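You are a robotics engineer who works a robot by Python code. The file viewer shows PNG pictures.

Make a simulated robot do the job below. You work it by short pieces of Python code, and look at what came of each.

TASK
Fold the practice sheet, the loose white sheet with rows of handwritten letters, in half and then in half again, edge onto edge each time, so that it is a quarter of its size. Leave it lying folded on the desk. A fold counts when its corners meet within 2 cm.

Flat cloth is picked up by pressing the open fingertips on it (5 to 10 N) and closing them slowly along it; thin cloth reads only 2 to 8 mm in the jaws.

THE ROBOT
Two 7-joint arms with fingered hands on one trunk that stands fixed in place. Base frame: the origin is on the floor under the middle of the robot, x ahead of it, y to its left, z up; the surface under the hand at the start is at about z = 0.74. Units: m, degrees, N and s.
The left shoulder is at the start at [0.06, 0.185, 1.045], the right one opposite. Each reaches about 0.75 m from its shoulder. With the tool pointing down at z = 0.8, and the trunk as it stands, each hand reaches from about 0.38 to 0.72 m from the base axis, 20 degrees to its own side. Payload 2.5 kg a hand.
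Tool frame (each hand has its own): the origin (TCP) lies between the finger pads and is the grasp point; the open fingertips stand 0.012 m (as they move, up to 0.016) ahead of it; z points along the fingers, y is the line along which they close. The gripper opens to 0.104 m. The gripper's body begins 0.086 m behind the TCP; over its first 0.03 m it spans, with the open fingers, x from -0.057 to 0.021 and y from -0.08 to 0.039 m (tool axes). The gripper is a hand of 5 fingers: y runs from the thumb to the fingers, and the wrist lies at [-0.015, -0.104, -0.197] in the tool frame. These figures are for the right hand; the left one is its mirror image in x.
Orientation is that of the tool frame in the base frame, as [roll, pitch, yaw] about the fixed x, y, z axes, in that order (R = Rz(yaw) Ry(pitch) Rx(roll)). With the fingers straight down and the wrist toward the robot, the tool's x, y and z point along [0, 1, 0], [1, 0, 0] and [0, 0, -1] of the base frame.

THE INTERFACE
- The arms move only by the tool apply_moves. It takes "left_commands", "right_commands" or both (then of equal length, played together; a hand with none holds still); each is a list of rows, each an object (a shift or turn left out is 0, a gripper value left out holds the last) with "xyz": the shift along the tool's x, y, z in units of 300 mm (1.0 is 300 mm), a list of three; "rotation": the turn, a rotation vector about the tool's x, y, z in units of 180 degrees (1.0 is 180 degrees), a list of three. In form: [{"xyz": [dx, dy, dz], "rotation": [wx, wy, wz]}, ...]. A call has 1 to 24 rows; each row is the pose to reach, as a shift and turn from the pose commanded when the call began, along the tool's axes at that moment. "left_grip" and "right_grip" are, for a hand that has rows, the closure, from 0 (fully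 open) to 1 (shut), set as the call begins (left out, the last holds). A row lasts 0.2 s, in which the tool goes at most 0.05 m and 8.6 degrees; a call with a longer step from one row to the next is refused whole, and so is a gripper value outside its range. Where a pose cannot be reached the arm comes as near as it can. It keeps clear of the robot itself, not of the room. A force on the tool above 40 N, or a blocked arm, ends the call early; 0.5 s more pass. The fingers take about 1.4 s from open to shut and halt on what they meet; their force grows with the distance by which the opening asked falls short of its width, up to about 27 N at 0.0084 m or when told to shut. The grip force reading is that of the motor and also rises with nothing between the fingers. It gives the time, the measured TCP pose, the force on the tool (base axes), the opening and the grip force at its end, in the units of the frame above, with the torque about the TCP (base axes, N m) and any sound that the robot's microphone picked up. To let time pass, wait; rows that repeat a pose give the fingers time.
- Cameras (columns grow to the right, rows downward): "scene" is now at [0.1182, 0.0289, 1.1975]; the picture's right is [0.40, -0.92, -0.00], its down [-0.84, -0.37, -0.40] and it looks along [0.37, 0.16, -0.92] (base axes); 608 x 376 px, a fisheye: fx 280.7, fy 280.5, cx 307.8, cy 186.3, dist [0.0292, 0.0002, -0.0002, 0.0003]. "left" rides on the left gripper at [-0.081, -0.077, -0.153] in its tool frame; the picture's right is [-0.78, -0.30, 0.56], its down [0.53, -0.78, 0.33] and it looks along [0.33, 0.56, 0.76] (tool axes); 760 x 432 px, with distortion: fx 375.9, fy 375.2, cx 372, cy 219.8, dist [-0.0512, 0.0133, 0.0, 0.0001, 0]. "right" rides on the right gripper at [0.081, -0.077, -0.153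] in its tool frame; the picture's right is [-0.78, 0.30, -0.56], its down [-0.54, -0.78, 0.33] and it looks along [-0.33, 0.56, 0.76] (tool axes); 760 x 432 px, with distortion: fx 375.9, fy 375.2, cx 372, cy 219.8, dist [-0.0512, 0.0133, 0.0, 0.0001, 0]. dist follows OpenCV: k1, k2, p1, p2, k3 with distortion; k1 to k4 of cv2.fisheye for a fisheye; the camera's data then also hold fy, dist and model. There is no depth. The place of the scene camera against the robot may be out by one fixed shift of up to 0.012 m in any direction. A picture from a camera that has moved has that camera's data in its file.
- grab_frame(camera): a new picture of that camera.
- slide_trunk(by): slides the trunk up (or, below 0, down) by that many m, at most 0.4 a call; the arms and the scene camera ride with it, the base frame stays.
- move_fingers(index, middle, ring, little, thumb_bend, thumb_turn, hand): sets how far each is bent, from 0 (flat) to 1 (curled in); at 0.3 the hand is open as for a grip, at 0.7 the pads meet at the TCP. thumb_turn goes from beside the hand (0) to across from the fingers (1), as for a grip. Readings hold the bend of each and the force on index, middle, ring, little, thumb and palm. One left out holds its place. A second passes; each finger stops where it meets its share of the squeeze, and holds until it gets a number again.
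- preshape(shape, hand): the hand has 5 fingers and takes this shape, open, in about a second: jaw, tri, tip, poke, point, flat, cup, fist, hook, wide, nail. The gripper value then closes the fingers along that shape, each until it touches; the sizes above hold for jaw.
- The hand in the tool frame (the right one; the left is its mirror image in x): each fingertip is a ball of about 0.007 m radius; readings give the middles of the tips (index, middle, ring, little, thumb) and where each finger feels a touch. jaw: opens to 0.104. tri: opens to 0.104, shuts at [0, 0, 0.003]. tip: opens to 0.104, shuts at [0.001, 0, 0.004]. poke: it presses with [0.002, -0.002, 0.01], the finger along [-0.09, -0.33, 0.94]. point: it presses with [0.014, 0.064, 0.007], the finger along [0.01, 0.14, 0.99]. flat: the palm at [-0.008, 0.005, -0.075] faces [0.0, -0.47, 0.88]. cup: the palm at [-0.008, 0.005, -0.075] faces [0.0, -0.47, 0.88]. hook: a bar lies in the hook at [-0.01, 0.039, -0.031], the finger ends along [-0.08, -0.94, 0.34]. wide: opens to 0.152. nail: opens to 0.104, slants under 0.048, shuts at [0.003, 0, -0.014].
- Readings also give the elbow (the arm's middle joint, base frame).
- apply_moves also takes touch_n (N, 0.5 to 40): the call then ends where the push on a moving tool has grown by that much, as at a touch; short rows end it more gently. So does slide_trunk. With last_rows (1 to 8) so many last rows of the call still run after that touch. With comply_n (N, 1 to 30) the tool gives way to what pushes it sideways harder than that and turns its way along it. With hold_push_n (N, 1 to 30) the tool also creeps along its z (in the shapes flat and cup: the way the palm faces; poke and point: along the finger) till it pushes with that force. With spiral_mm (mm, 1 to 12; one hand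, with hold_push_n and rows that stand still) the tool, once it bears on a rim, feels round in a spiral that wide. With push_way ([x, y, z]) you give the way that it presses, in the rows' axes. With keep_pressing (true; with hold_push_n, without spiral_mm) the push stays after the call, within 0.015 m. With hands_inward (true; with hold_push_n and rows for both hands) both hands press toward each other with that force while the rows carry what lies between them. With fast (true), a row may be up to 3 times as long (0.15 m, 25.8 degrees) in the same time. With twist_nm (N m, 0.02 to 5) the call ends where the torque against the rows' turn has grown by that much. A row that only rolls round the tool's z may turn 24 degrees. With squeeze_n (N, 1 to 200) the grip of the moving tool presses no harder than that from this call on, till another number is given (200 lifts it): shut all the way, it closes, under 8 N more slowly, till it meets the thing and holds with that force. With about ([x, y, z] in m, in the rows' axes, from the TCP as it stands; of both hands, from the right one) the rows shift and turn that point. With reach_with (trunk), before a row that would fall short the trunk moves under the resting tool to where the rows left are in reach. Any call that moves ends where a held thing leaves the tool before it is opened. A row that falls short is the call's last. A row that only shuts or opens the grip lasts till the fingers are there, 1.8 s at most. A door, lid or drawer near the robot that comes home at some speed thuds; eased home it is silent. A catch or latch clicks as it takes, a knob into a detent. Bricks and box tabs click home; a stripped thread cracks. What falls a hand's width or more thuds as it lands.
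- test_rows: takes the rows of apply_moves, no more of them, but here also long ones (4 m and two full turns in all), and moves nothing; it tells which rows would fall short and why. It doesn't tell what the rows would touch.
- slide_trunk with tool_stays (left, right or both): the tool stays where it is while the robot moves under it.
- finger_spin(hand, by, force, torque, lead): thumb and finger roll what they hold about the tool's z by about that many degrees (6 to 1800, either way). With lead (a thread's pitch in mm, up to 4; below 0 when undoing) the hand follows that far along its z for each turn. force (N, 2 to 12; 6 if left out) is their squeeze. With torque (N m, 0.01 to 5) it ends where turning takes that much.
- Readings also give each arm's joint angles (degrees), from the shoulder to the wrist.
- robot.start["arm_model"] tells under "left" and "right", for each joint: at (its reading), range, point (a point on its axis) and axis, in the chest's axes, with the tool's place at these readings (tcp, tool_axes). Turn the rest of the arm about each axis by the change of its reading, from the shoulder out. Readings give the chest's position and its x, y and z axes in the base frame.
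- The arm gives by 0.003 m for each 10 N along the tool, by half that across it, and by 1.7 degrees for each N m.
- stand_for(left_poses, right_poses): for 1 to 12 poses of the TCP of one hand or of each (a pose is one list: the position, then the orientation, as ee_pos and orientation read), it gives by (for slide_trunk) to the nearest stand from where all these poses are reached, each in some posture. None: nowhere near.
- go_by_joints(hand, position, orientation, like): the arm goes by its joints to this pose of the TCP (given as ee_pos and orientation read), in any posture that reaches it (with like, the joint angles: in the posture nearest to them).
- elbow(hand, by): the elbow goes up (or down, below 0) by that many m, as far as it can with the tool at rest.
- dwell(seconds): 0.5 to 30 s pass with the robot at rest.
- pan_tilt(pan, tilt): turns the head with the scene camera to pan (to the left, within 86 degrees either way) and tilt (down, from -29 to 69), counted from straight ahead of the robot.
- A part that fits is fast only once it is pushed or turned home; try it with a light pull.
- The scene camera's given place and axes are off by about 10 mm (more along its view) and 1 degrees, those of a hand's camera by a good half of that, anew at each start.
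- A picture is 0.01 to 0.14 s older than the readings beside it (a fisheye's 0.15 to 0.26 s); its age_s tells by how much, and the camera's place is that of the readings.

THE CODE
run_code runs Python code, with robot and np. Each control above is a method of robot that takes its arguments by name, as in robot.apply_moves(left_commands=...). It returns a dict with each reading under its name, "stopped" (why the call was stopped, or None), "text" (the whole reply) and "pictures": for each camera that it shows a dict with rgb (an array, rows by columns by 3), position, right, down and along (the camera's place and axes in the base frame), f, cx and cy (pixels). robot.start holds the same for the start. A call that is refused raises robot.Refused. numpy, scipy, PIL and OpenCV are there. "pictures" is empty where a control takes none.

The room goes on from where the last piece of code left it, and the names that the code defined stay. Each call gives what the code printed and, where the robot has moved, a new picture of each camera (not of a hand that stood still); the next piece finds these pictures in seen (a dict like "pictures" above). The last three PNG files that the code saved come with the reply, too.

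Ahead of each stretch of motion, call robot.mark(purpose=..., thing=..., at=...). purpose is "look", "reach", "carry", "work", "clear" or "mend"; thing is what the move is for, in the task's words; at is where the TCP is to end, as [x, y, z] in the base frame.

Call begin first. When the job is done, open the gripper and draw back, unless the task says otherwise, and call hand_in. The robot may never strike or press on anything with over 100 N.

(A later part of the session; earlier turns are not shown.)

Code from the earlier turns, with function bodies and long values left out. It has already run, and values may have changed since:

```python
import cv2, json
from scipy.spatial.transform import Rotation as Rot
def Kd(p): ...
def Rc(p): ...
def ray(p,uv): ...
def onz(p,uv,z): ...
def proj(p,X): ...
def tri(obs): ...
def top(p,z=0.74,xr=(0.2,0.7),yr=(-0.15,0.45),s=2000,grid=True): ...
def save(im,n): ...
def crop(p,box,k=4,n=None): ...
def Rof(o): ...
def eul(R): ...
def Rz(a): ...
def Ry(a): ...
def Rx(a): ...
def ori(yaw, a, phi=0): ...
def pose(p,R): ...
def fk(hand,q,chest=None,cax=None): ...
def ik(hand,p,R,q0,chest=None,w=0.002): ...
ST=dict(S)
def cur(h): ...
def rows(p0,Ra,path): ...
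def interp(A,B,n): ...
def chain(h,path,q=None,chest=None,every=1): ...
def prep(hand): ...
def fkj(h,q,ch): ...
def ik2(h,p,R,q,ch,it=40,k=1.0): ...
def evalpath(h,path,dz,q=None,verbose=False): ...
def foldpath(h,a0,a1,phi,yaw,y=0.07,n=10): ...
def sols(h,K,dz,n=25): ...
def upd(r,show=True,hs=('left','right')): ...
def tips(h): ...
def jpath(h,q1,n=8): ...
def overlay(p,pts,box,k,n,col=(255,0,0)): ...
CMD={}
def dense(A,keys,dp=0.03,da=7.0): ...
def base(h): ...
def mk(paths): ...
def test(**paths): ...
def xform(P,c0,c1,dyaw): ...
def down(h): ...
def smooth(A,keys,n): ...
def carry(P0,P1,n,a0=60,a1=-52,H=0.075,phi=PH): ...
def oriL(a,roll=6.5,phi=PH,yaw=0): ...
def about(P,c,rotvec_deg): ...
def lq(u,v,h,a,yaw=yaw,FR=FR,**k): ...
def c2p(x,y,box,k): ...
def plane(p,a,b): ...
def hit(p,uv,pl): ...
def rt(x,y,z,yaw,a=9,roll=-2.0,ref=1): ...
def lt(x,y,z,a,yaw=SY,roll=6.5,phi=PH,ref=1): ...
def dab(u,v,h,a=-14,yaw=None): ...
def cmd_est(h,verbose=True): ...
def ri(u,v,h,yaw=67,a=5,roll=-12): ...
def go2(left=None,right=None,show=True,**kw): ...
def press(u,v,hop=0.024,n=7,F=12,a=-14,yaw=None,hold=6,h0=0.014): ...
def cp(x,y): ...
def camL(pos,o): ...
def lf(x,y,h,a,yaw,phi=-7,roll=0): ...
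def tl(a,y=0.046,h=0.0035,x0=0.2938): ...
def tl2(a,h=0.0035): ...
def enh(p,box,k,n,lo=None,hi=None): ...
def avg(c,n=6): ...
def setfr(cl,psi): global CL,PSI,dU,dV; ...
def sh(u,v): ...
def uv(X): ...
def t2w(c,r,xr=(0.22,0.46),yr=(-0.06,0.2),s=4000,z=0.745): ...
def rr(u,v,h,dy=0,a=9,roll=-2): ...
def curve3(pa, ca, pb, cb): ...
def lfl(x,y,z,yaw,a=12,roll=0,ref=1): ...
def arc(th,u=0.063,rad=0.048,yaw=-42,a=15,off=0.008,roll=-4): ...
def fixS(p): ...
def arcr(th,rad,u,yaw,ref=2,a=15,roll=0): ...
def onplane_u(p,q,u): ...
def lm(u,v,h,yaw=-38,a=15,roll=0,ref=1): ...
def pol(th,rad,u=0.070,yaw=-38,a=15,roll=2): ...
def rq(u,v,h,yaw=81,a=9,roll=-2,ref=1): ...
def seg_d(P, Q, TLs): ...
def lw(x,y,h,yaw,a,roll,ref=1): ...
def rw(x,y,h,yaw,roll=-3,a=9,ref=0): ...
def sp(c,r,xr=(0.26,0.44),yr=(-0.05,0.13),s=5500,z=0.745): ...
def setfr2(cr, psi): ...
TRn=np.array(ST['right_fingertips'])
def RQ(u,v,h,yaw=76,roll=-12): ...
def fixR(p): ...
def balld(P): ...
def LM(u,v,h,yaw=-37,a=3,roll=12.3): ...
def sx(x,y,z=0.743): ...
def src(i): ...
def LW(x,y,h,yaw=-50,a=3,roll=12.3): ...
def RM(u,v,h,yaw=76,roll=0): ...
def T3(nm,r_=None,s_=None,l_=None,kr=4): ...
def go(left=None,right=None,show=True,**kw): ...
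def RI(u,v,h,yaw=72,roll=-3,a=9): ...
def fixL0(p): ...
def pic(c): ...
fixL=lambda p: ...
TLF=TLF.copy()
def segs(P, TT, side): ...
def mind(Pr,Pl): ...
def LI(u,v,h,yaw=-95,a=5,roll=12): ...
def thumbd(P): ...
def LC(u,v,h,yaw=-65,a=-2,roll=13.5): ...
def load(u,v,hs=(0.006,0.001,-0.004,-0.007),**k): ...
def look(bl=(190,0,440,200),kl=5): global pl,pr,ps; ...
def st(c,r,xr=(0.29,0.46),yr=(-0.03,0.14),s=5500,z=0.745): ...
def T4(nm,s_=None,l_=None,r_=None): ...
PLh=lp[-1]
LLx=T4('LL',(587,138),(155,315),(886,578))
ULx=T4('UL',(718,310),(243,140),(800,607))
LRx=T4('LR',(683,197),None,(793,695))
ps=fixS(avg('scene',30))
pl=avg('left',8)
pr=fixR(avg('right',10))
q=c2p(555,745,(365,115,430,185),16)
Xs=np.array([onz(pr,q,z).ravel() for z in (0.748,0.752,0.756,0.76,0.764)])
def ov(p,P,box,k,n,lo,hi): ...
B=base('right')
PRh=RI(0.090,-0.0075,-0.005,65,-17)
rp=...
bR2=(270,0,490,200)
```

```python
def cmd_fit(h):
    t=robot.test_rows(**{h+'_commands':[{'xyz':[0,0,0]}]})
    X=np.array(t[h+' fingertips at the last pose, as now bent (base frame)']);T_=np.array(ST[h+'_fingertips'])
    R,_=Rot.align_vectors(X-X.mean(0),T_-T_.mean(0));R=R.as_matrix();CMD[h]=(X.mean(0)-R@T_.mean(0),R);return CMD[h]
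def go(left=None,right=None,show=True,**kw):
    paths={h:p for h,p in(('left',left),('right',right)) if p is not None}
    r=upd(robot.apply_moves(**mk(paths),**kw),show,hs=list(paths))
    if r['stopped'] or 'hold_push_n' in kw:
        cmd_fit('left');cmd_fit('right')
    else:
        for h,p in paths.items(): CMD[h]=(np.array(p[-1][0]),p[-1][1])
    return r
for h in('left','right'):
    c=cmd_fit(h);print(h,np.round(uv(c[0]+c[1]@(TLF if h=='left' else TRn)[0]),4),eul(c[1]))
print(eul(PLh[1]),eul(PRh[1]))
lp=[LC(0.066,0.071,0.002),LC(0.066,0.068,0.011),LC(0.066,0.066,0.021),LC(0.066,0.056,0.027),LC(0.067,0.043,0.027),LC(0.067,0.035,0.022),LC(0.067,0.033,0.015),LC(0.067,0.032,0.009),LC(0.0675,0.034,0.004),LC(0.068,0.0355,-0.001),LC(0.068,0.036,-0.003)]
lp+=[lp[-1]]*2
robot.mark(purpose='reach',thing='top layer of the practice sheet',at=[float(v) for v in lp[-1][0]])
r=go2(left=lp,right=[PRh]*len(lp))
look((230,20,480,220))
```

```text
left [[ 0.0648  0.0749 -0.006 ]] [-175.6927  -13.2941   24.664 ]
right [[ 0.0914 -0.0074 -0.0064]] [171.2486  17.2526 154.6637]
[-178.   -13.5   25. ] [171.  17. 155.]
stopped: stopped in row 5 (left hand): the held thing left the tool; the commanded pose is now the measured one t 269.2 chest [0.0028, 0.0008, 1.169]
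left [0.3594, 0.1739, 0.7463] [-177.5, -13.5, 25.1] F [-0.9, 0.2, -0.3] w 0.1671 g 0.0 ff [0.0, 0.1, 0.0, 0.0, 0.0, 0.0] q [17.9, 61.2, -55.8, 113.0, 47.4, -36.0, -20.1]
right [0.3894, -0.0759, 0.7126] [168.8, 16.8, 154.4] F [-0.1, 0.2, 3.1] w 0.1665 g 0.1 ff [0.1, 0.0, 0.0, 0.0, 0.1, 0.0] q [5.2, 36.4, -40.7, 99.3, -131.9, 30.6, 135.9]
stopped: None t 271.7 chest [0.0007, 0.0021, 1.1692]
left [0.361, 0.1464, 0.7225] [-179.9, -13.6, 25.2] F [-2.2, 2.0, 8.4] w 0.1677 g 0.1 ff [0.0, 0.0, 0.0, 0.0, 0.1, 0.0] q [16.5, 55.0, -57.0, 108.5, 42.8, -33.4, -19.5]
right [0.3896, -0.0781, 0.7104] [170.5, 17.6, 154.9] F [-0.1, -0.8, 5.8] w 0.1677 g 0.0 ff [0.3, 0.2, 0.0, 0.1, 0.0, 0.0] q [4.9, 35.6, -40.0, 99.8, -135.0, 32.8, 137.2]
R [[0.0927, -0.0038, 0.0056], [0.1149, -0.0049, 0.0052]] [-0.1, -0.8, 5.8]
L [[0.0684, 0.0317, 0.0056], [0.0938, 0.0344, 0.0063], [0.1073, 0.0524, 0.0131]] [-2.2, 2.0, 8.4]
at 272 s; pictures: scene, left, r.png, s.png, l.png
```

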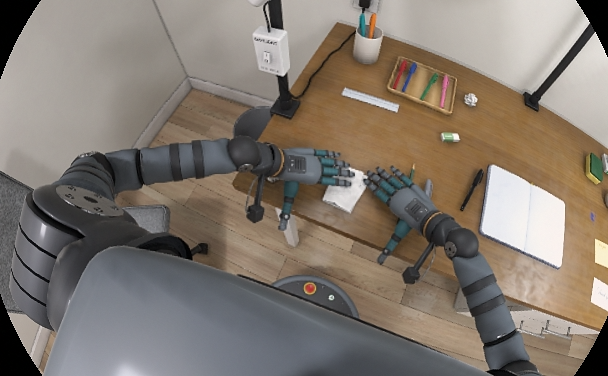

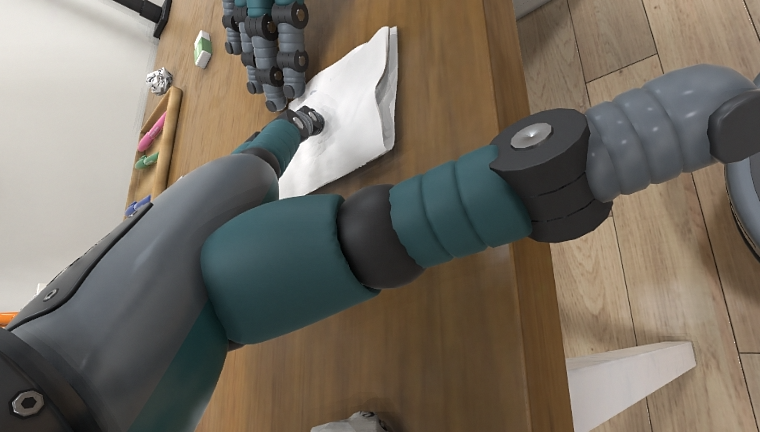

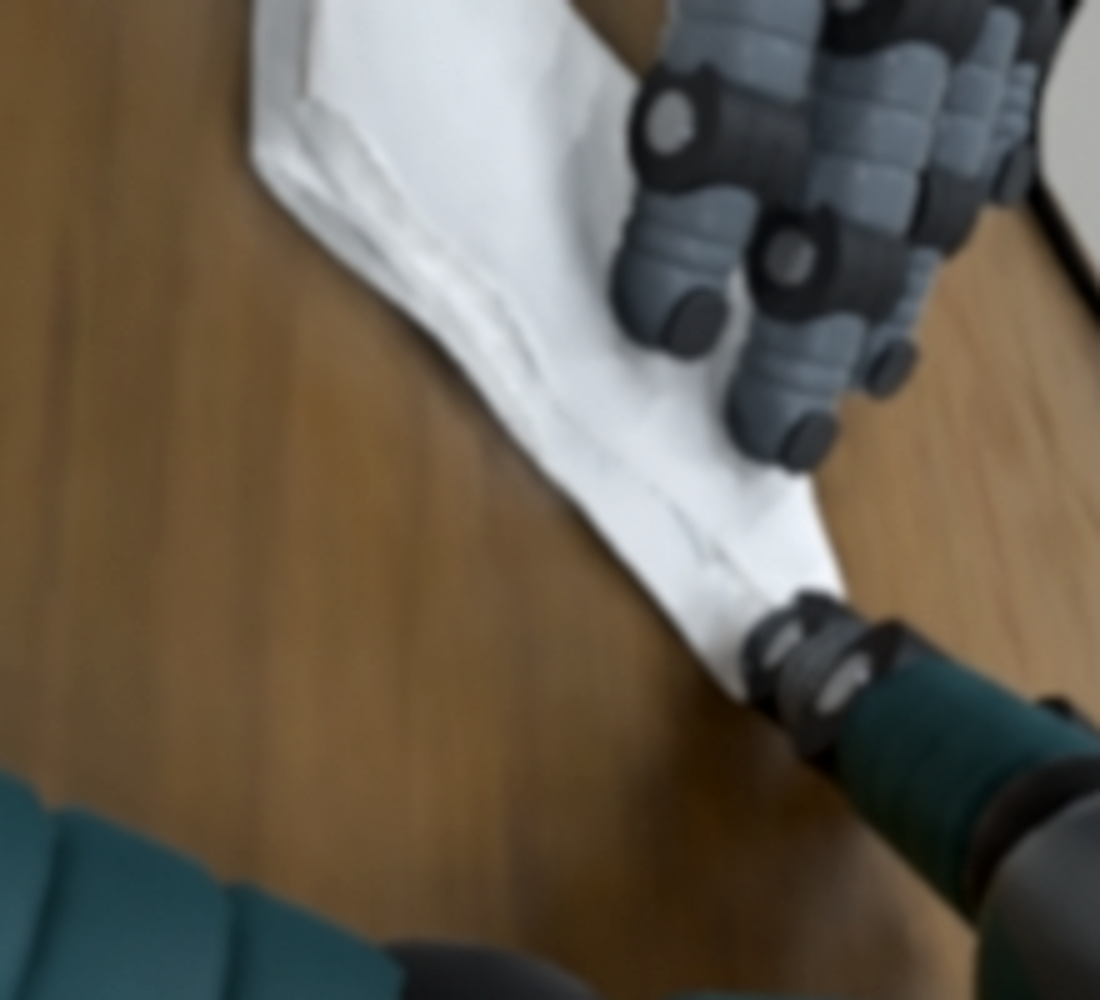

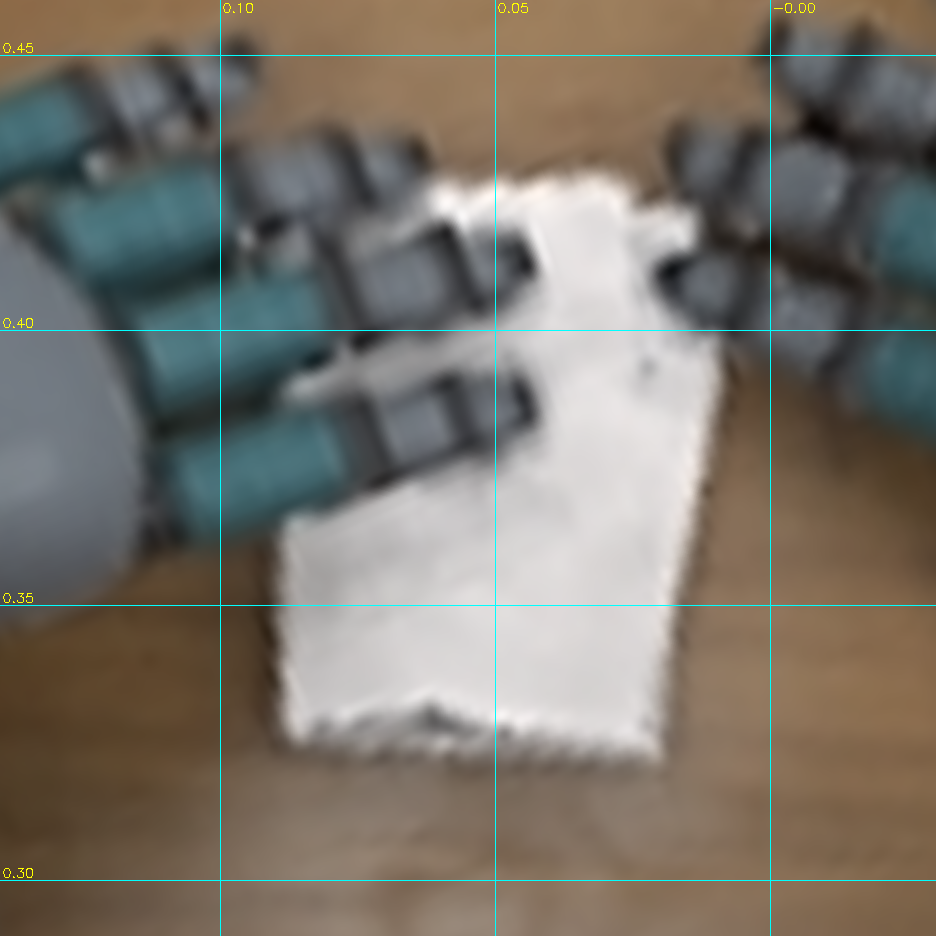

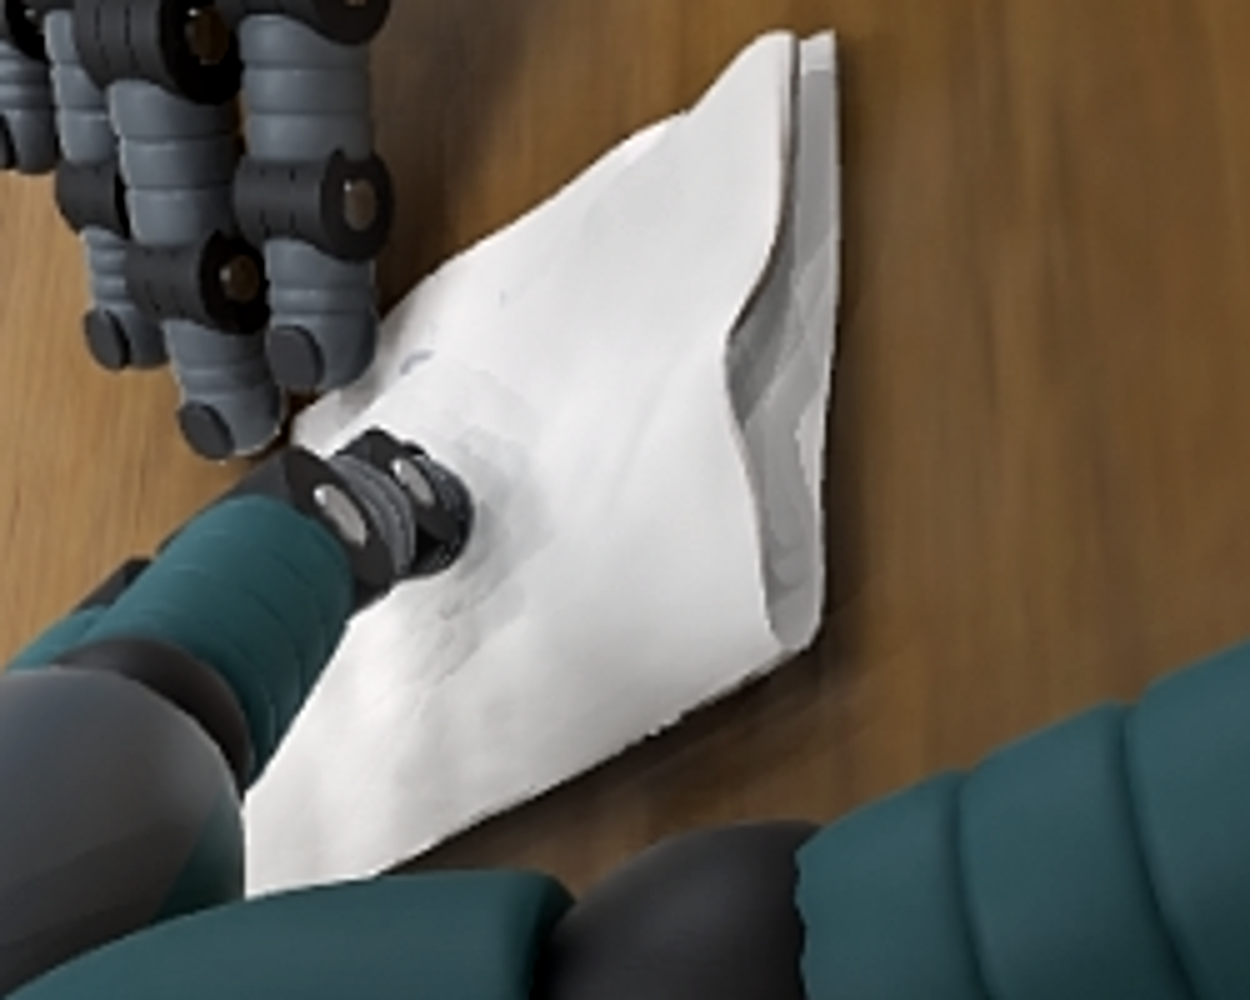

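```python
PRh=RI(0.090,-0.0075,-0.007,65,-20)
lp=[LC(0.068,0.036,-0.003)]*2+[LC(0.068-0.005*s,0.036-0.0145*s,-0.003,-65-6*s) for s in np.linspace(1/8,1,8)]
lp+=[lp[-1]]*2
print(mind(cur('right'),lp[-1]))
robot.mark(purpose='mend',thing='practice sheet: draw the outer corner onto the others',at=[float(v) for v in lp[-1][0]])
r=go2(left=lp,right=[PRh]*len(lp))
PLh=lp[-1]
look((230,20,480,220))
```

```text
(0.0273, 0, 1)
stopped: None t 274.2 chest [0.0008, 0.0025, 1.1692]
left [0.3676, 0.1364, 0.7237] [179.8, -14.1, 20.3] F [-0.3, 6.5, 9.8] w 0.1685 g 0.0 ff [0.1, 0.0, 0.1, 0.1, 0.1, 0.0] q [20.9, 53.7, -60.3, 106.0, 49.5, -32.9, -28.0]
right [0.3918, -0.0788, 0.7107] [170.3, 20.4, 154.5] F [-0.5, -2.7, 7.7] w 0.1688 g 0.1 ff [0.3, 0.1, 0.0, 0.0, 0.0, 0.0] q [3.3, 34.9, -39.1, 100.4, -139.1, 31.4, 137.6]
R [[0.096, -0.0057, 0.0054], [0.116, -0.0052, 0.0058]] [-0.5, -2.7, 7.7]
L [[0.0682, 0.0214, 0.0082], [0.0948, 0.0215, 0.0077], [0.1072, 0.0371, 0.015]] [-0.3, 6.5, 9.8]
at 274 s; pictures: scene, left, r.png, s.png, l.png
```

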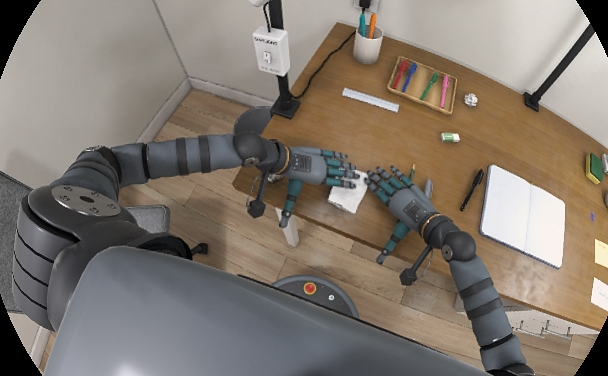

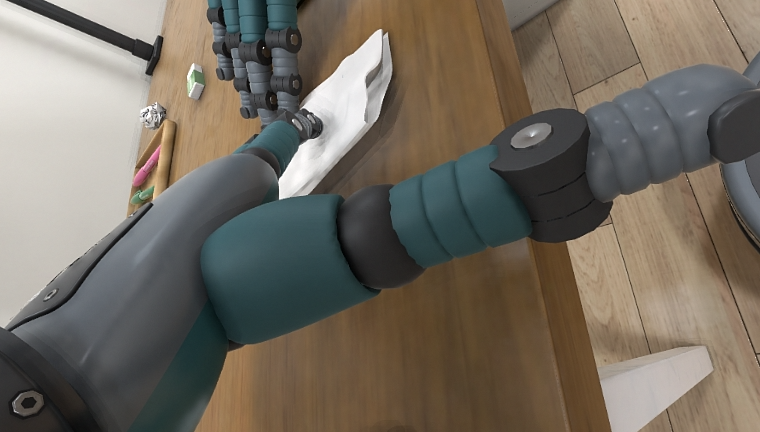

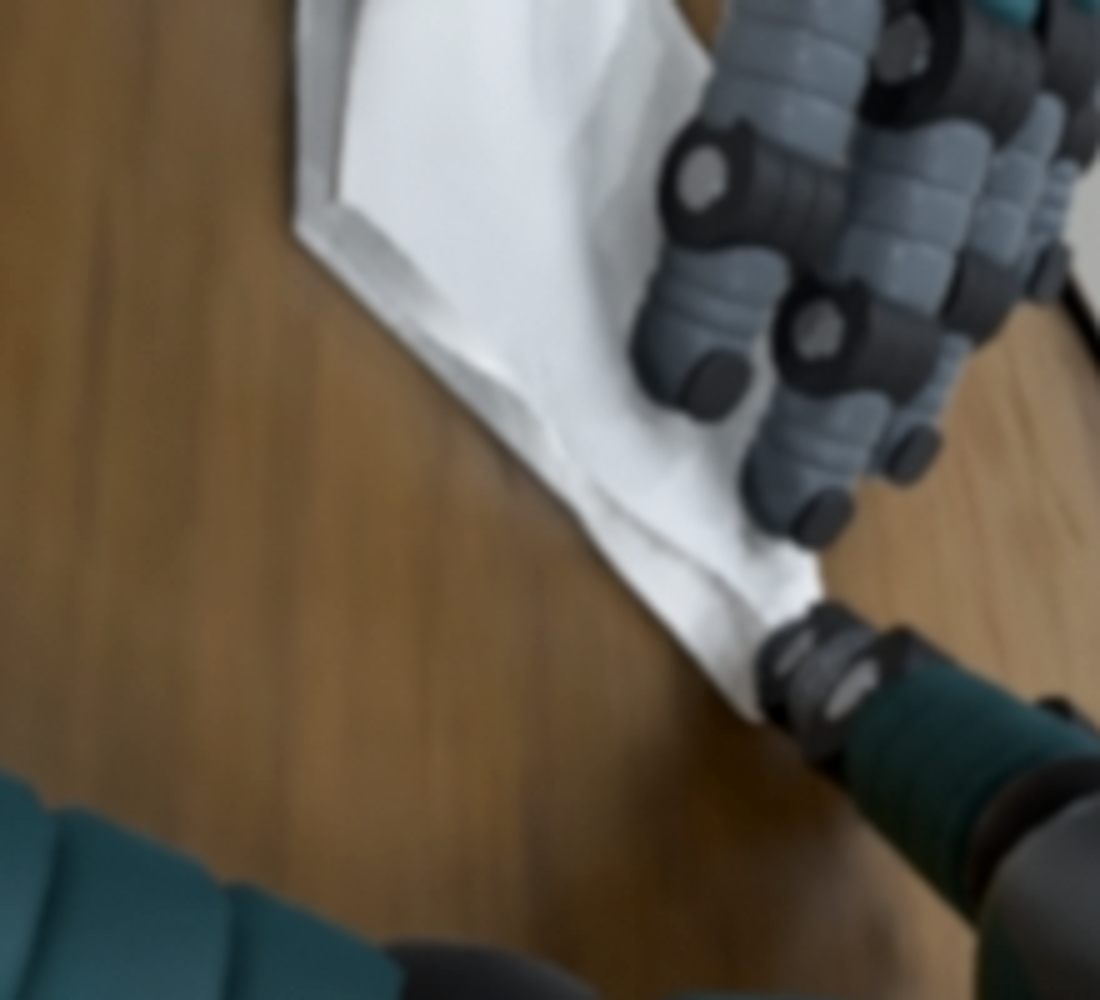

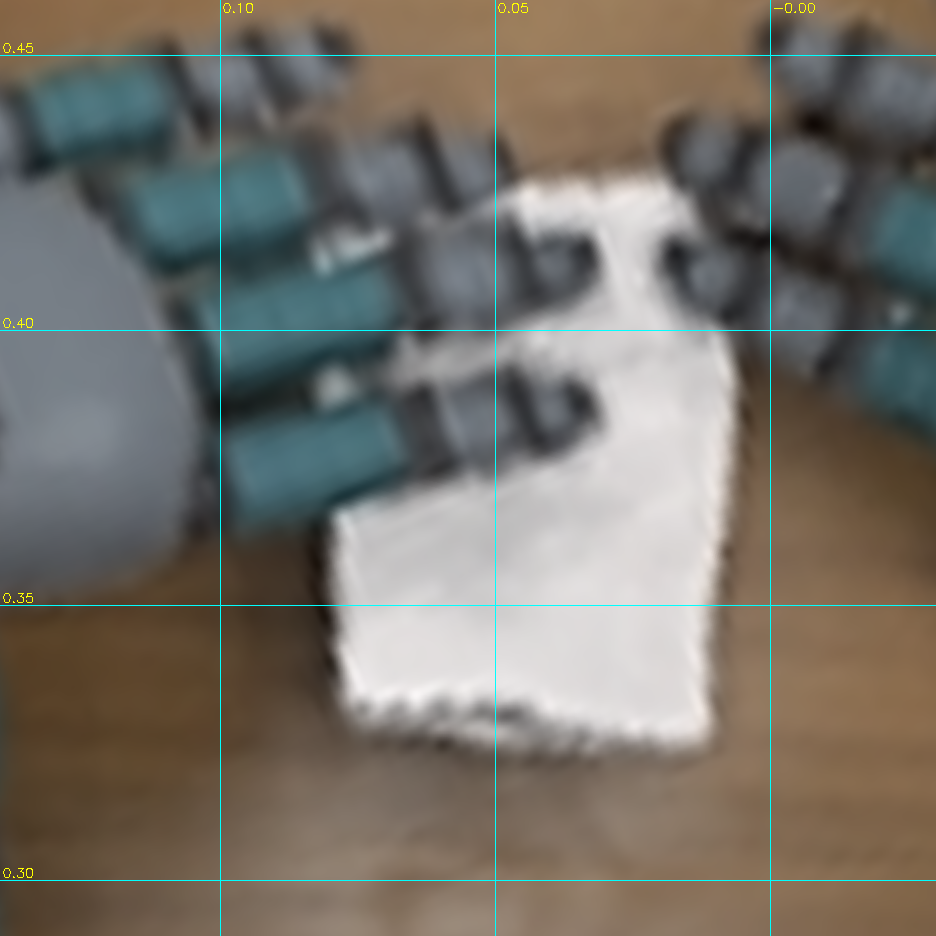

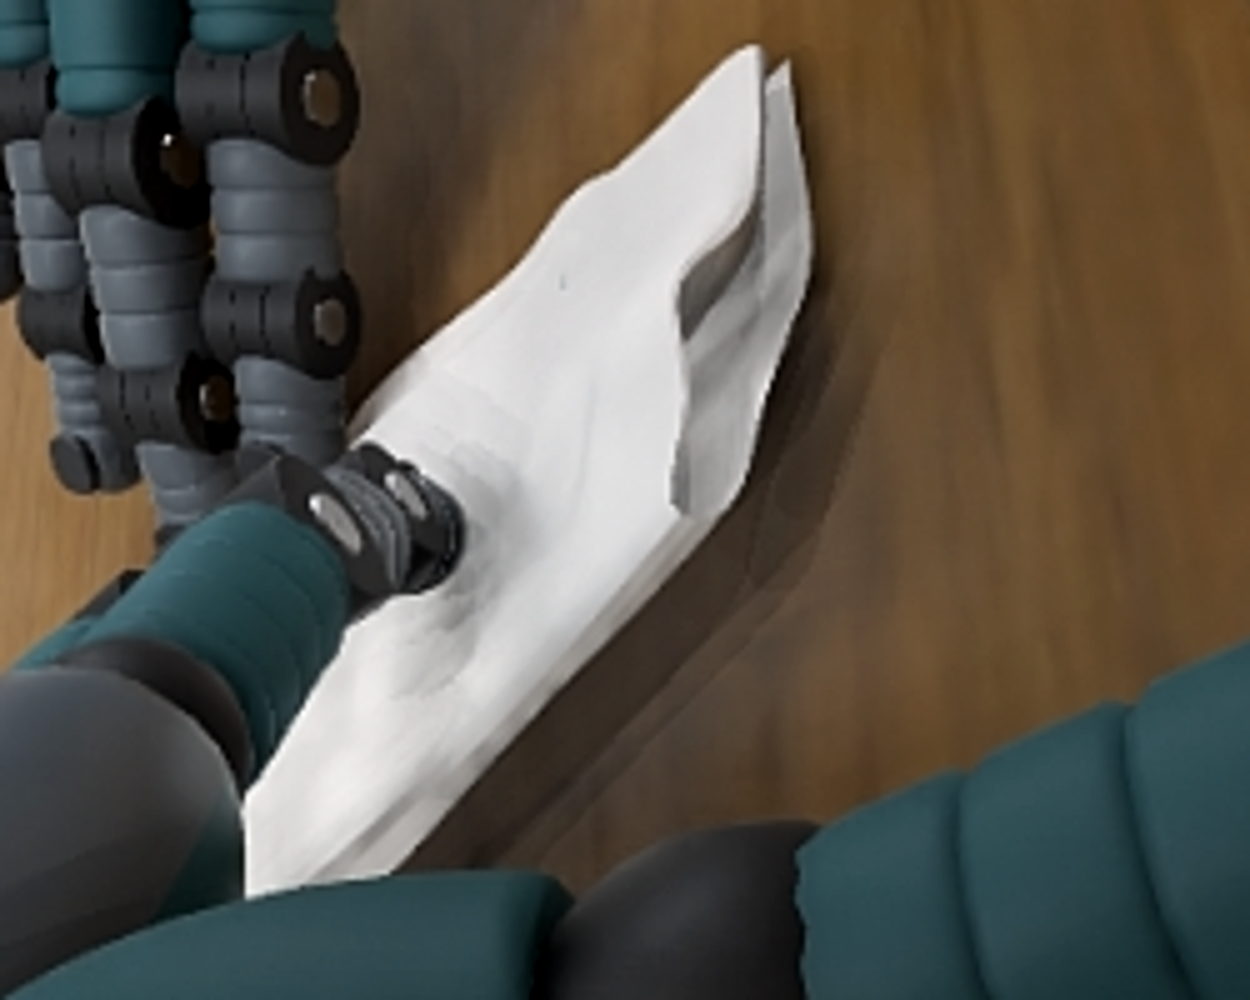

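```python
look((190,0,440,200))
print(uv(np.array([CMD['left'][0]])), cur('left')[0], CMD['left'][0], cur('right')[0], CMD['right'][0])
```

```text
R [[0.096, -0.0057, 0.0054], [0.116, -0.0052, 0.0058]] [-0.5, -2.7, 7.7]
L [[0.0682, 0.0214, 0.0082], [0.0948, 0.0215, 0.0077], [0.1072, 0.0371, 0.015]] [-0.3, 6.5, 9.8]
[[ 0.0443  0.1173 -0.0211]] [0.3676 0.1364 0.7237] [0.3651 0.1362 0.7189] [ 0.3918 -0.0788  0.7107] [ 0.39   -0.0788  0.7051]
at 274 s; pictures: r.png, s.png, l.png
```

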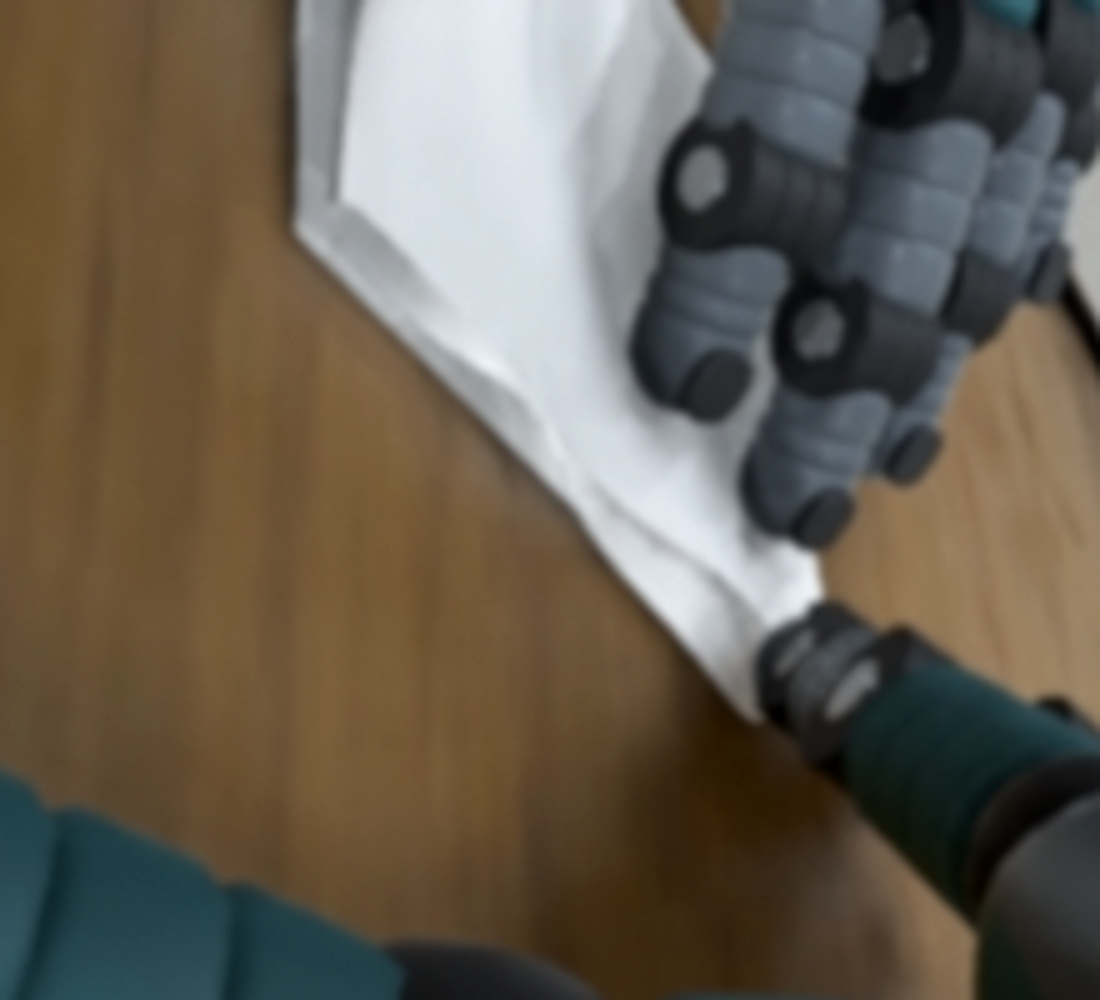

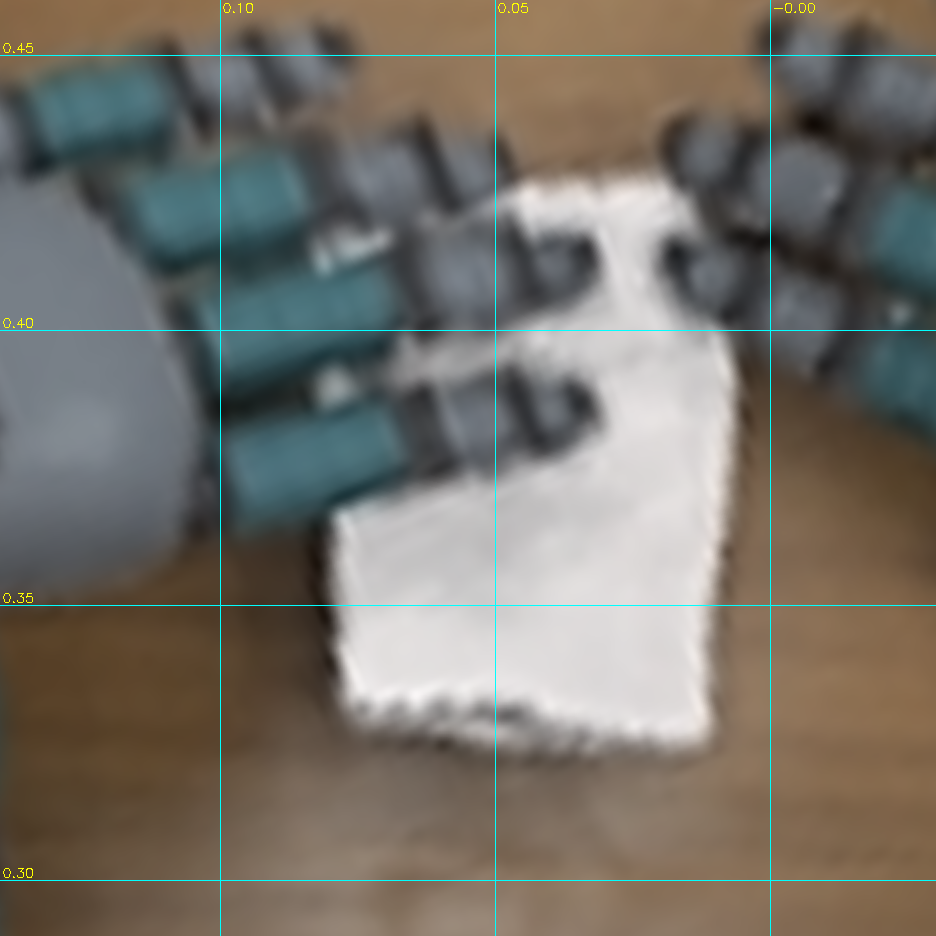

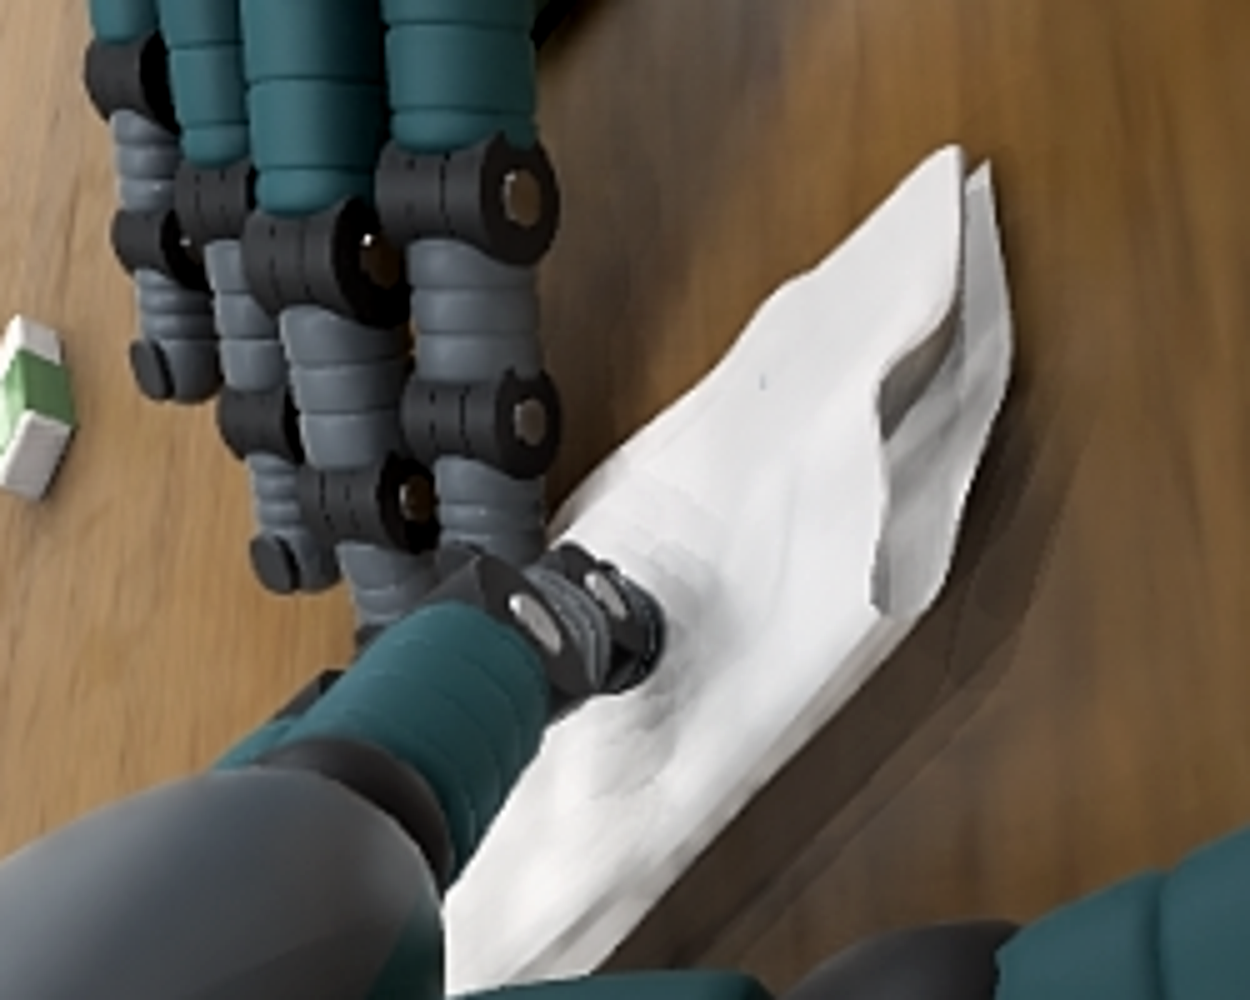

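```python
enh(pl,(100,0,560,300),3,'l.png',20,255)
enh(pr,(200,0,600,300),3,'r.png',20,255)
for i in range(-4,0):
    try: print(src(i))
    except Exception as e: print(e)
```

```text
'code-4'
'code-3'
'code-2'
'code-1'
at 274 s; pictures: l.png, r.png
```

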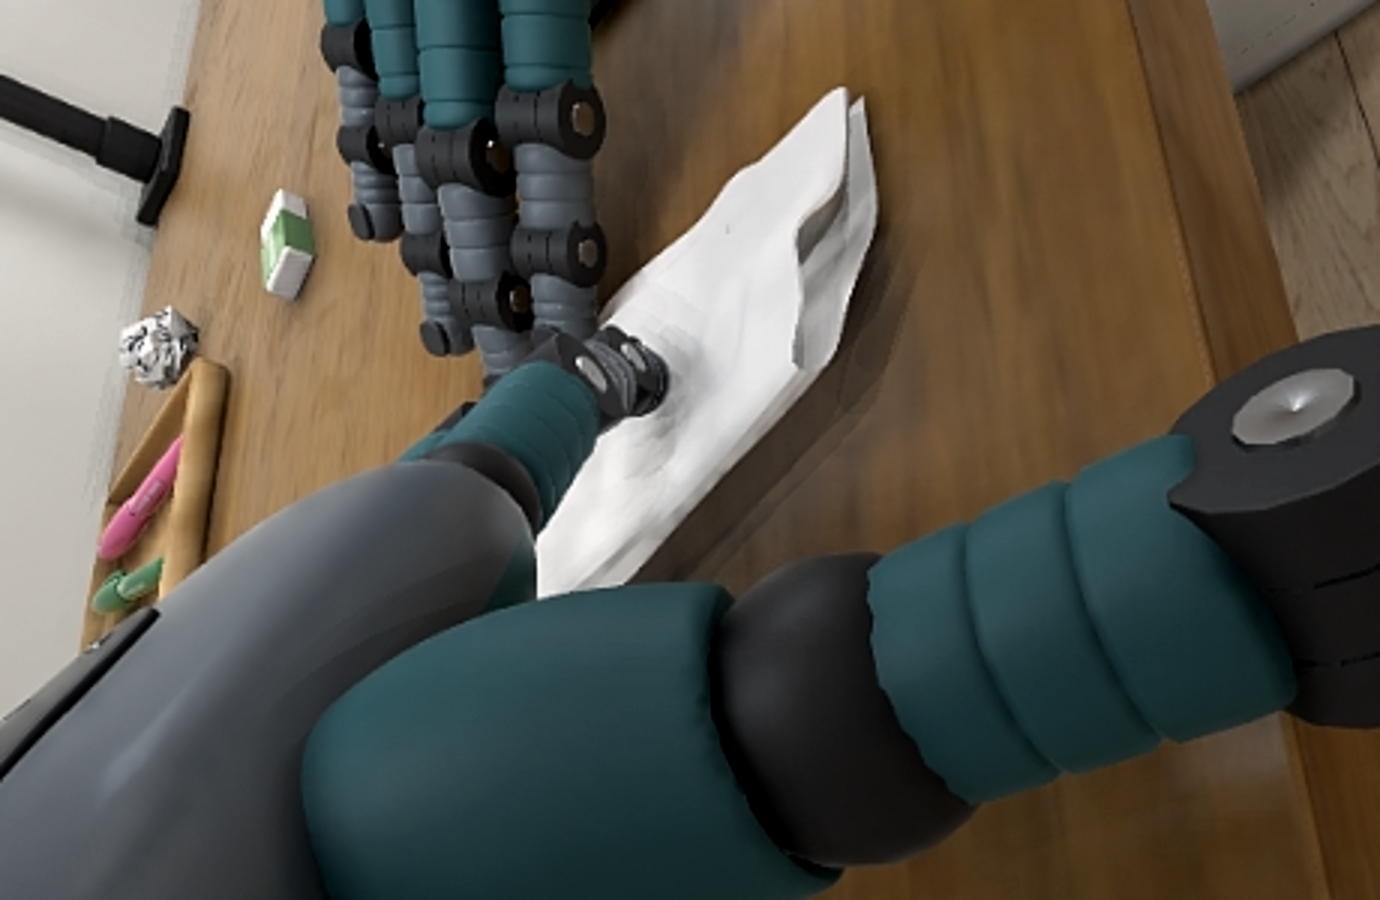

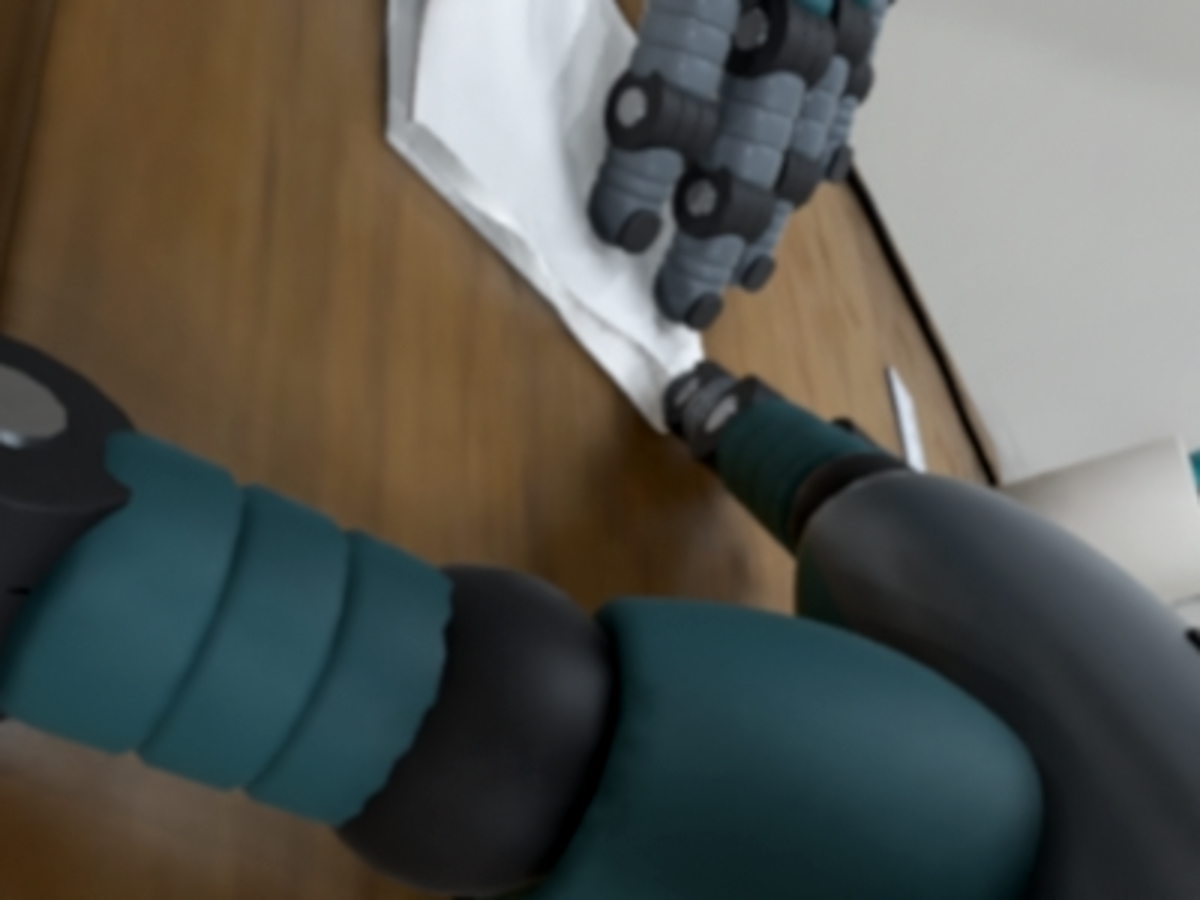

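```python
bl=(190,0,440,200)
T4('spine apex',s_=(348,715),l_=(885,612))
T4('CL',l_=(955,147),r_=(342,203))
T4('CR',s_=(708,738),l_=(988,160),r_=(297,230))
T4('CR2',l_=(988,160),r_=(297,230))
for nm,c in [('LRish',(755,720)),('LLish',(822,592)),('ULedge',(750,630))]:
    for z in (0.743,0.75,0.755):
        print(nm,z,np.round(uv(onz(pr,c2p(*c,bR2,5),z)),4))
print(ST.keys())
for k in ST:
    if 'finger' in k: print(k,ST[k])
```

```text
spine apex [0.0056 0.0556 0.0215] [array([-0. , -0.3]), array([ 1.3, -1.1])]
CL [ 0.01   -0.0087  0.0056] [array([0.8, 0.1]), array([1. , 0.2])]
CR [ 0.0098 -0.0091  0.0014] [array([0. , 0.3]), array([0.5, 0.9]), array([1.6, 0.1])]
CR2 [ 0.0095 -0.0095  0.0014] [array([0.9, 0. ]), array([1.1, 0.2])]
LRish 0.743 [[ 0.0908 -0.0114  0.003 ]]
LRish 0.75 [[ 0.0738 -0.0245  0.01  ]]
LRish 0.755 [[ 0.0617 -0.0339  0.015 ]]
LLish 0.743 [[0.1189 0.0263 0.003 ]]
LLish 0.75 [[0.0991 0.0094 0.01  ]]
LLish 0.755 [[ 0.0849 -0.0026  0.015 ]]
ULedge 0.743 [[0.0922 0.0024 0.003 ]]
ULedge 0.75 [[ 0.0751 -0.0121  0.01  ]]
ULedge 0.755 [[ 0.0629 -0.0224  0.015 ]]
dict_keys(['stopped', 'text', 'clock', 'left_ee_pos', 'left_orientation', 'left_wrist_force', 'left_wrist_torque', 'left_width', 'left_grip_force', 'left_shape', 'left_bend', 'left_finger forces', 'left_fingertips', 'left_joint angles', 'left_elbow', 'right_ee_pos', 'right_orientation', 'right_wrist_force', 'right_wrist_torque', 'right_width', 'right_grip_force', 'right_shape', 'right_bend', 'right_finger forces', 'right_fingertips', 'right_joint angles', 'right_elbow', 'trunk travel left (down, up)', 'chest position', 'chest axes', 'head pan, tilt', 'pictures', 'arm_model', 'left_mean force', 'right_mean force', "right joints allow a turn about the tool's z of", 'stopped in row 9 (right hand)', 'right_still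 pressing with', "left joints allow a turn about the tool's z of", 'left_touch', 'stopped in row 2 (left hand)', 'stopped in row 8 (right hand)', 'stopped in row 5 (right hand)', 'right_touch', 'left_still pressing with', 'stopped in row 4 (right hand)', 'stopped in row 3 (right hand)', 'stopped in row 2 (right hand)', 'stopped in row 5 (left hand)', 'stopped in row 8 (left hand)'])
left_finger forces [0.1, 0.0, 0.1, 0.1, 0.1, 0.0]
left_fingertips [[-0.0099, 0.0973, -0.0274], [0.0139, 0.1072, -0.0209], [0.0325, 0.0974, -0.0238], [0.0552, 0.0763, -0.0371], [-0.1072, -0.0451, -0.0894]]
right_finger forces [0.3, 0.1, 0.0, 0.0, 0.0, 0.0]
right_fingertips [[0.0065, 0.096, -0.0236], [-0.0106, 0.1034, -0.0163], [-0.0319, 0.0952, -0.0218], [-0.0531, 0.0749, -0.0347], [0.1074, -0.0434, -0.0881]]
at 274 s; pictures: none, as the robot has not moved
```

```python
for c in [(342,203),(440,310),(530,400),(565,470),(600,490),(640,520),(720,575),(760,620),(822,590),(812,550)]:
    print(c,[np.round(uv(onz(pr,c2p(*c,bR2,5),z))[0][:2],4).tolist() for z in (0.743,0.746,0.749,0.752)])
print('bottom edge')
for c in [(297,230),(440,380),(580,520),(680,640),(755,720)]:
    print(c,[np.round(uv(onz(pr,c2p(*c,bR2,5),z))[0][:2],4).tolist() for z in (0.741,0.743,0.746)])
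enh(pr,(370,70,460,160),12,'r.png',90,255)
```

```text
(342, 203) [[0.0128, -0.0041], [0.0089, -0.01], [0.005, -0.0159], [0.0011, -0.0218]]
(440, 310) [[0.0275, -0.0035], [0.0229, -0.0095], [0.0184, -0.0154], [0.0139, -0.0214]]
(530, 400) [[0.043, -0.0017], [0.0378, -0.0078], [0.0326, -0.0138], [0.0274, -0.0198]]
(565, 470) [[0.0492, -0.0059], [0.0437, -0.0118], [0.0383, -0.0176], [0.0328, -0.0235]]
(600, 490) [[0.0564, -0.0031], [0.0506, -0.0091], [0.0448, -0.015], [0.0391, -0.021]]
(640, 520) [[0.0651, -0.0007], [0.059, -0.0067], [0.0528, -0.0128], [0.0467, -0.0189]]
(720, 575) [[0.085, 0.0057], [0.078, -0.0007], [0.071, -0.007], [0.064, -0.0134]]
(760, 620) [[0.0957, 0.0062], [0.0882, -0.0001], [0.0808, -0.0065], [0.0733, -0.0129]]
(822, 590) [[0.119, 0.0268], [0.1105, 0.0195], [0.102, 0.0122], [0.0935, 0.005]]
(812, 550) [[0.1171, 0.0323], [0.1087, 0.0248], [0.1003, 0.0173], [0.0919, 0.0098]]
bottom edge
(297, 230) [[0.0093, -0.0093], [0.0069, -0.013], [0.0032, -0.0186]]
(440, 380) [[0.0302, -0.0087], [0.0272, -0.0124], [0.0227, -0.0179]]
(580, 520) [[0.0554, -0.0068], [0.0517, -0.0106], [0.0461, -0.0162]]
(680, 640) [[0.0768, -0.0082], [0.0725, -0.0119], [0.066, -0.0175]]
(755, 720) [[0.0956, -0.0077], [0.0908, -0.0114], [0.0835, -0.017]]
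at 274 s; pictures: r.png
```

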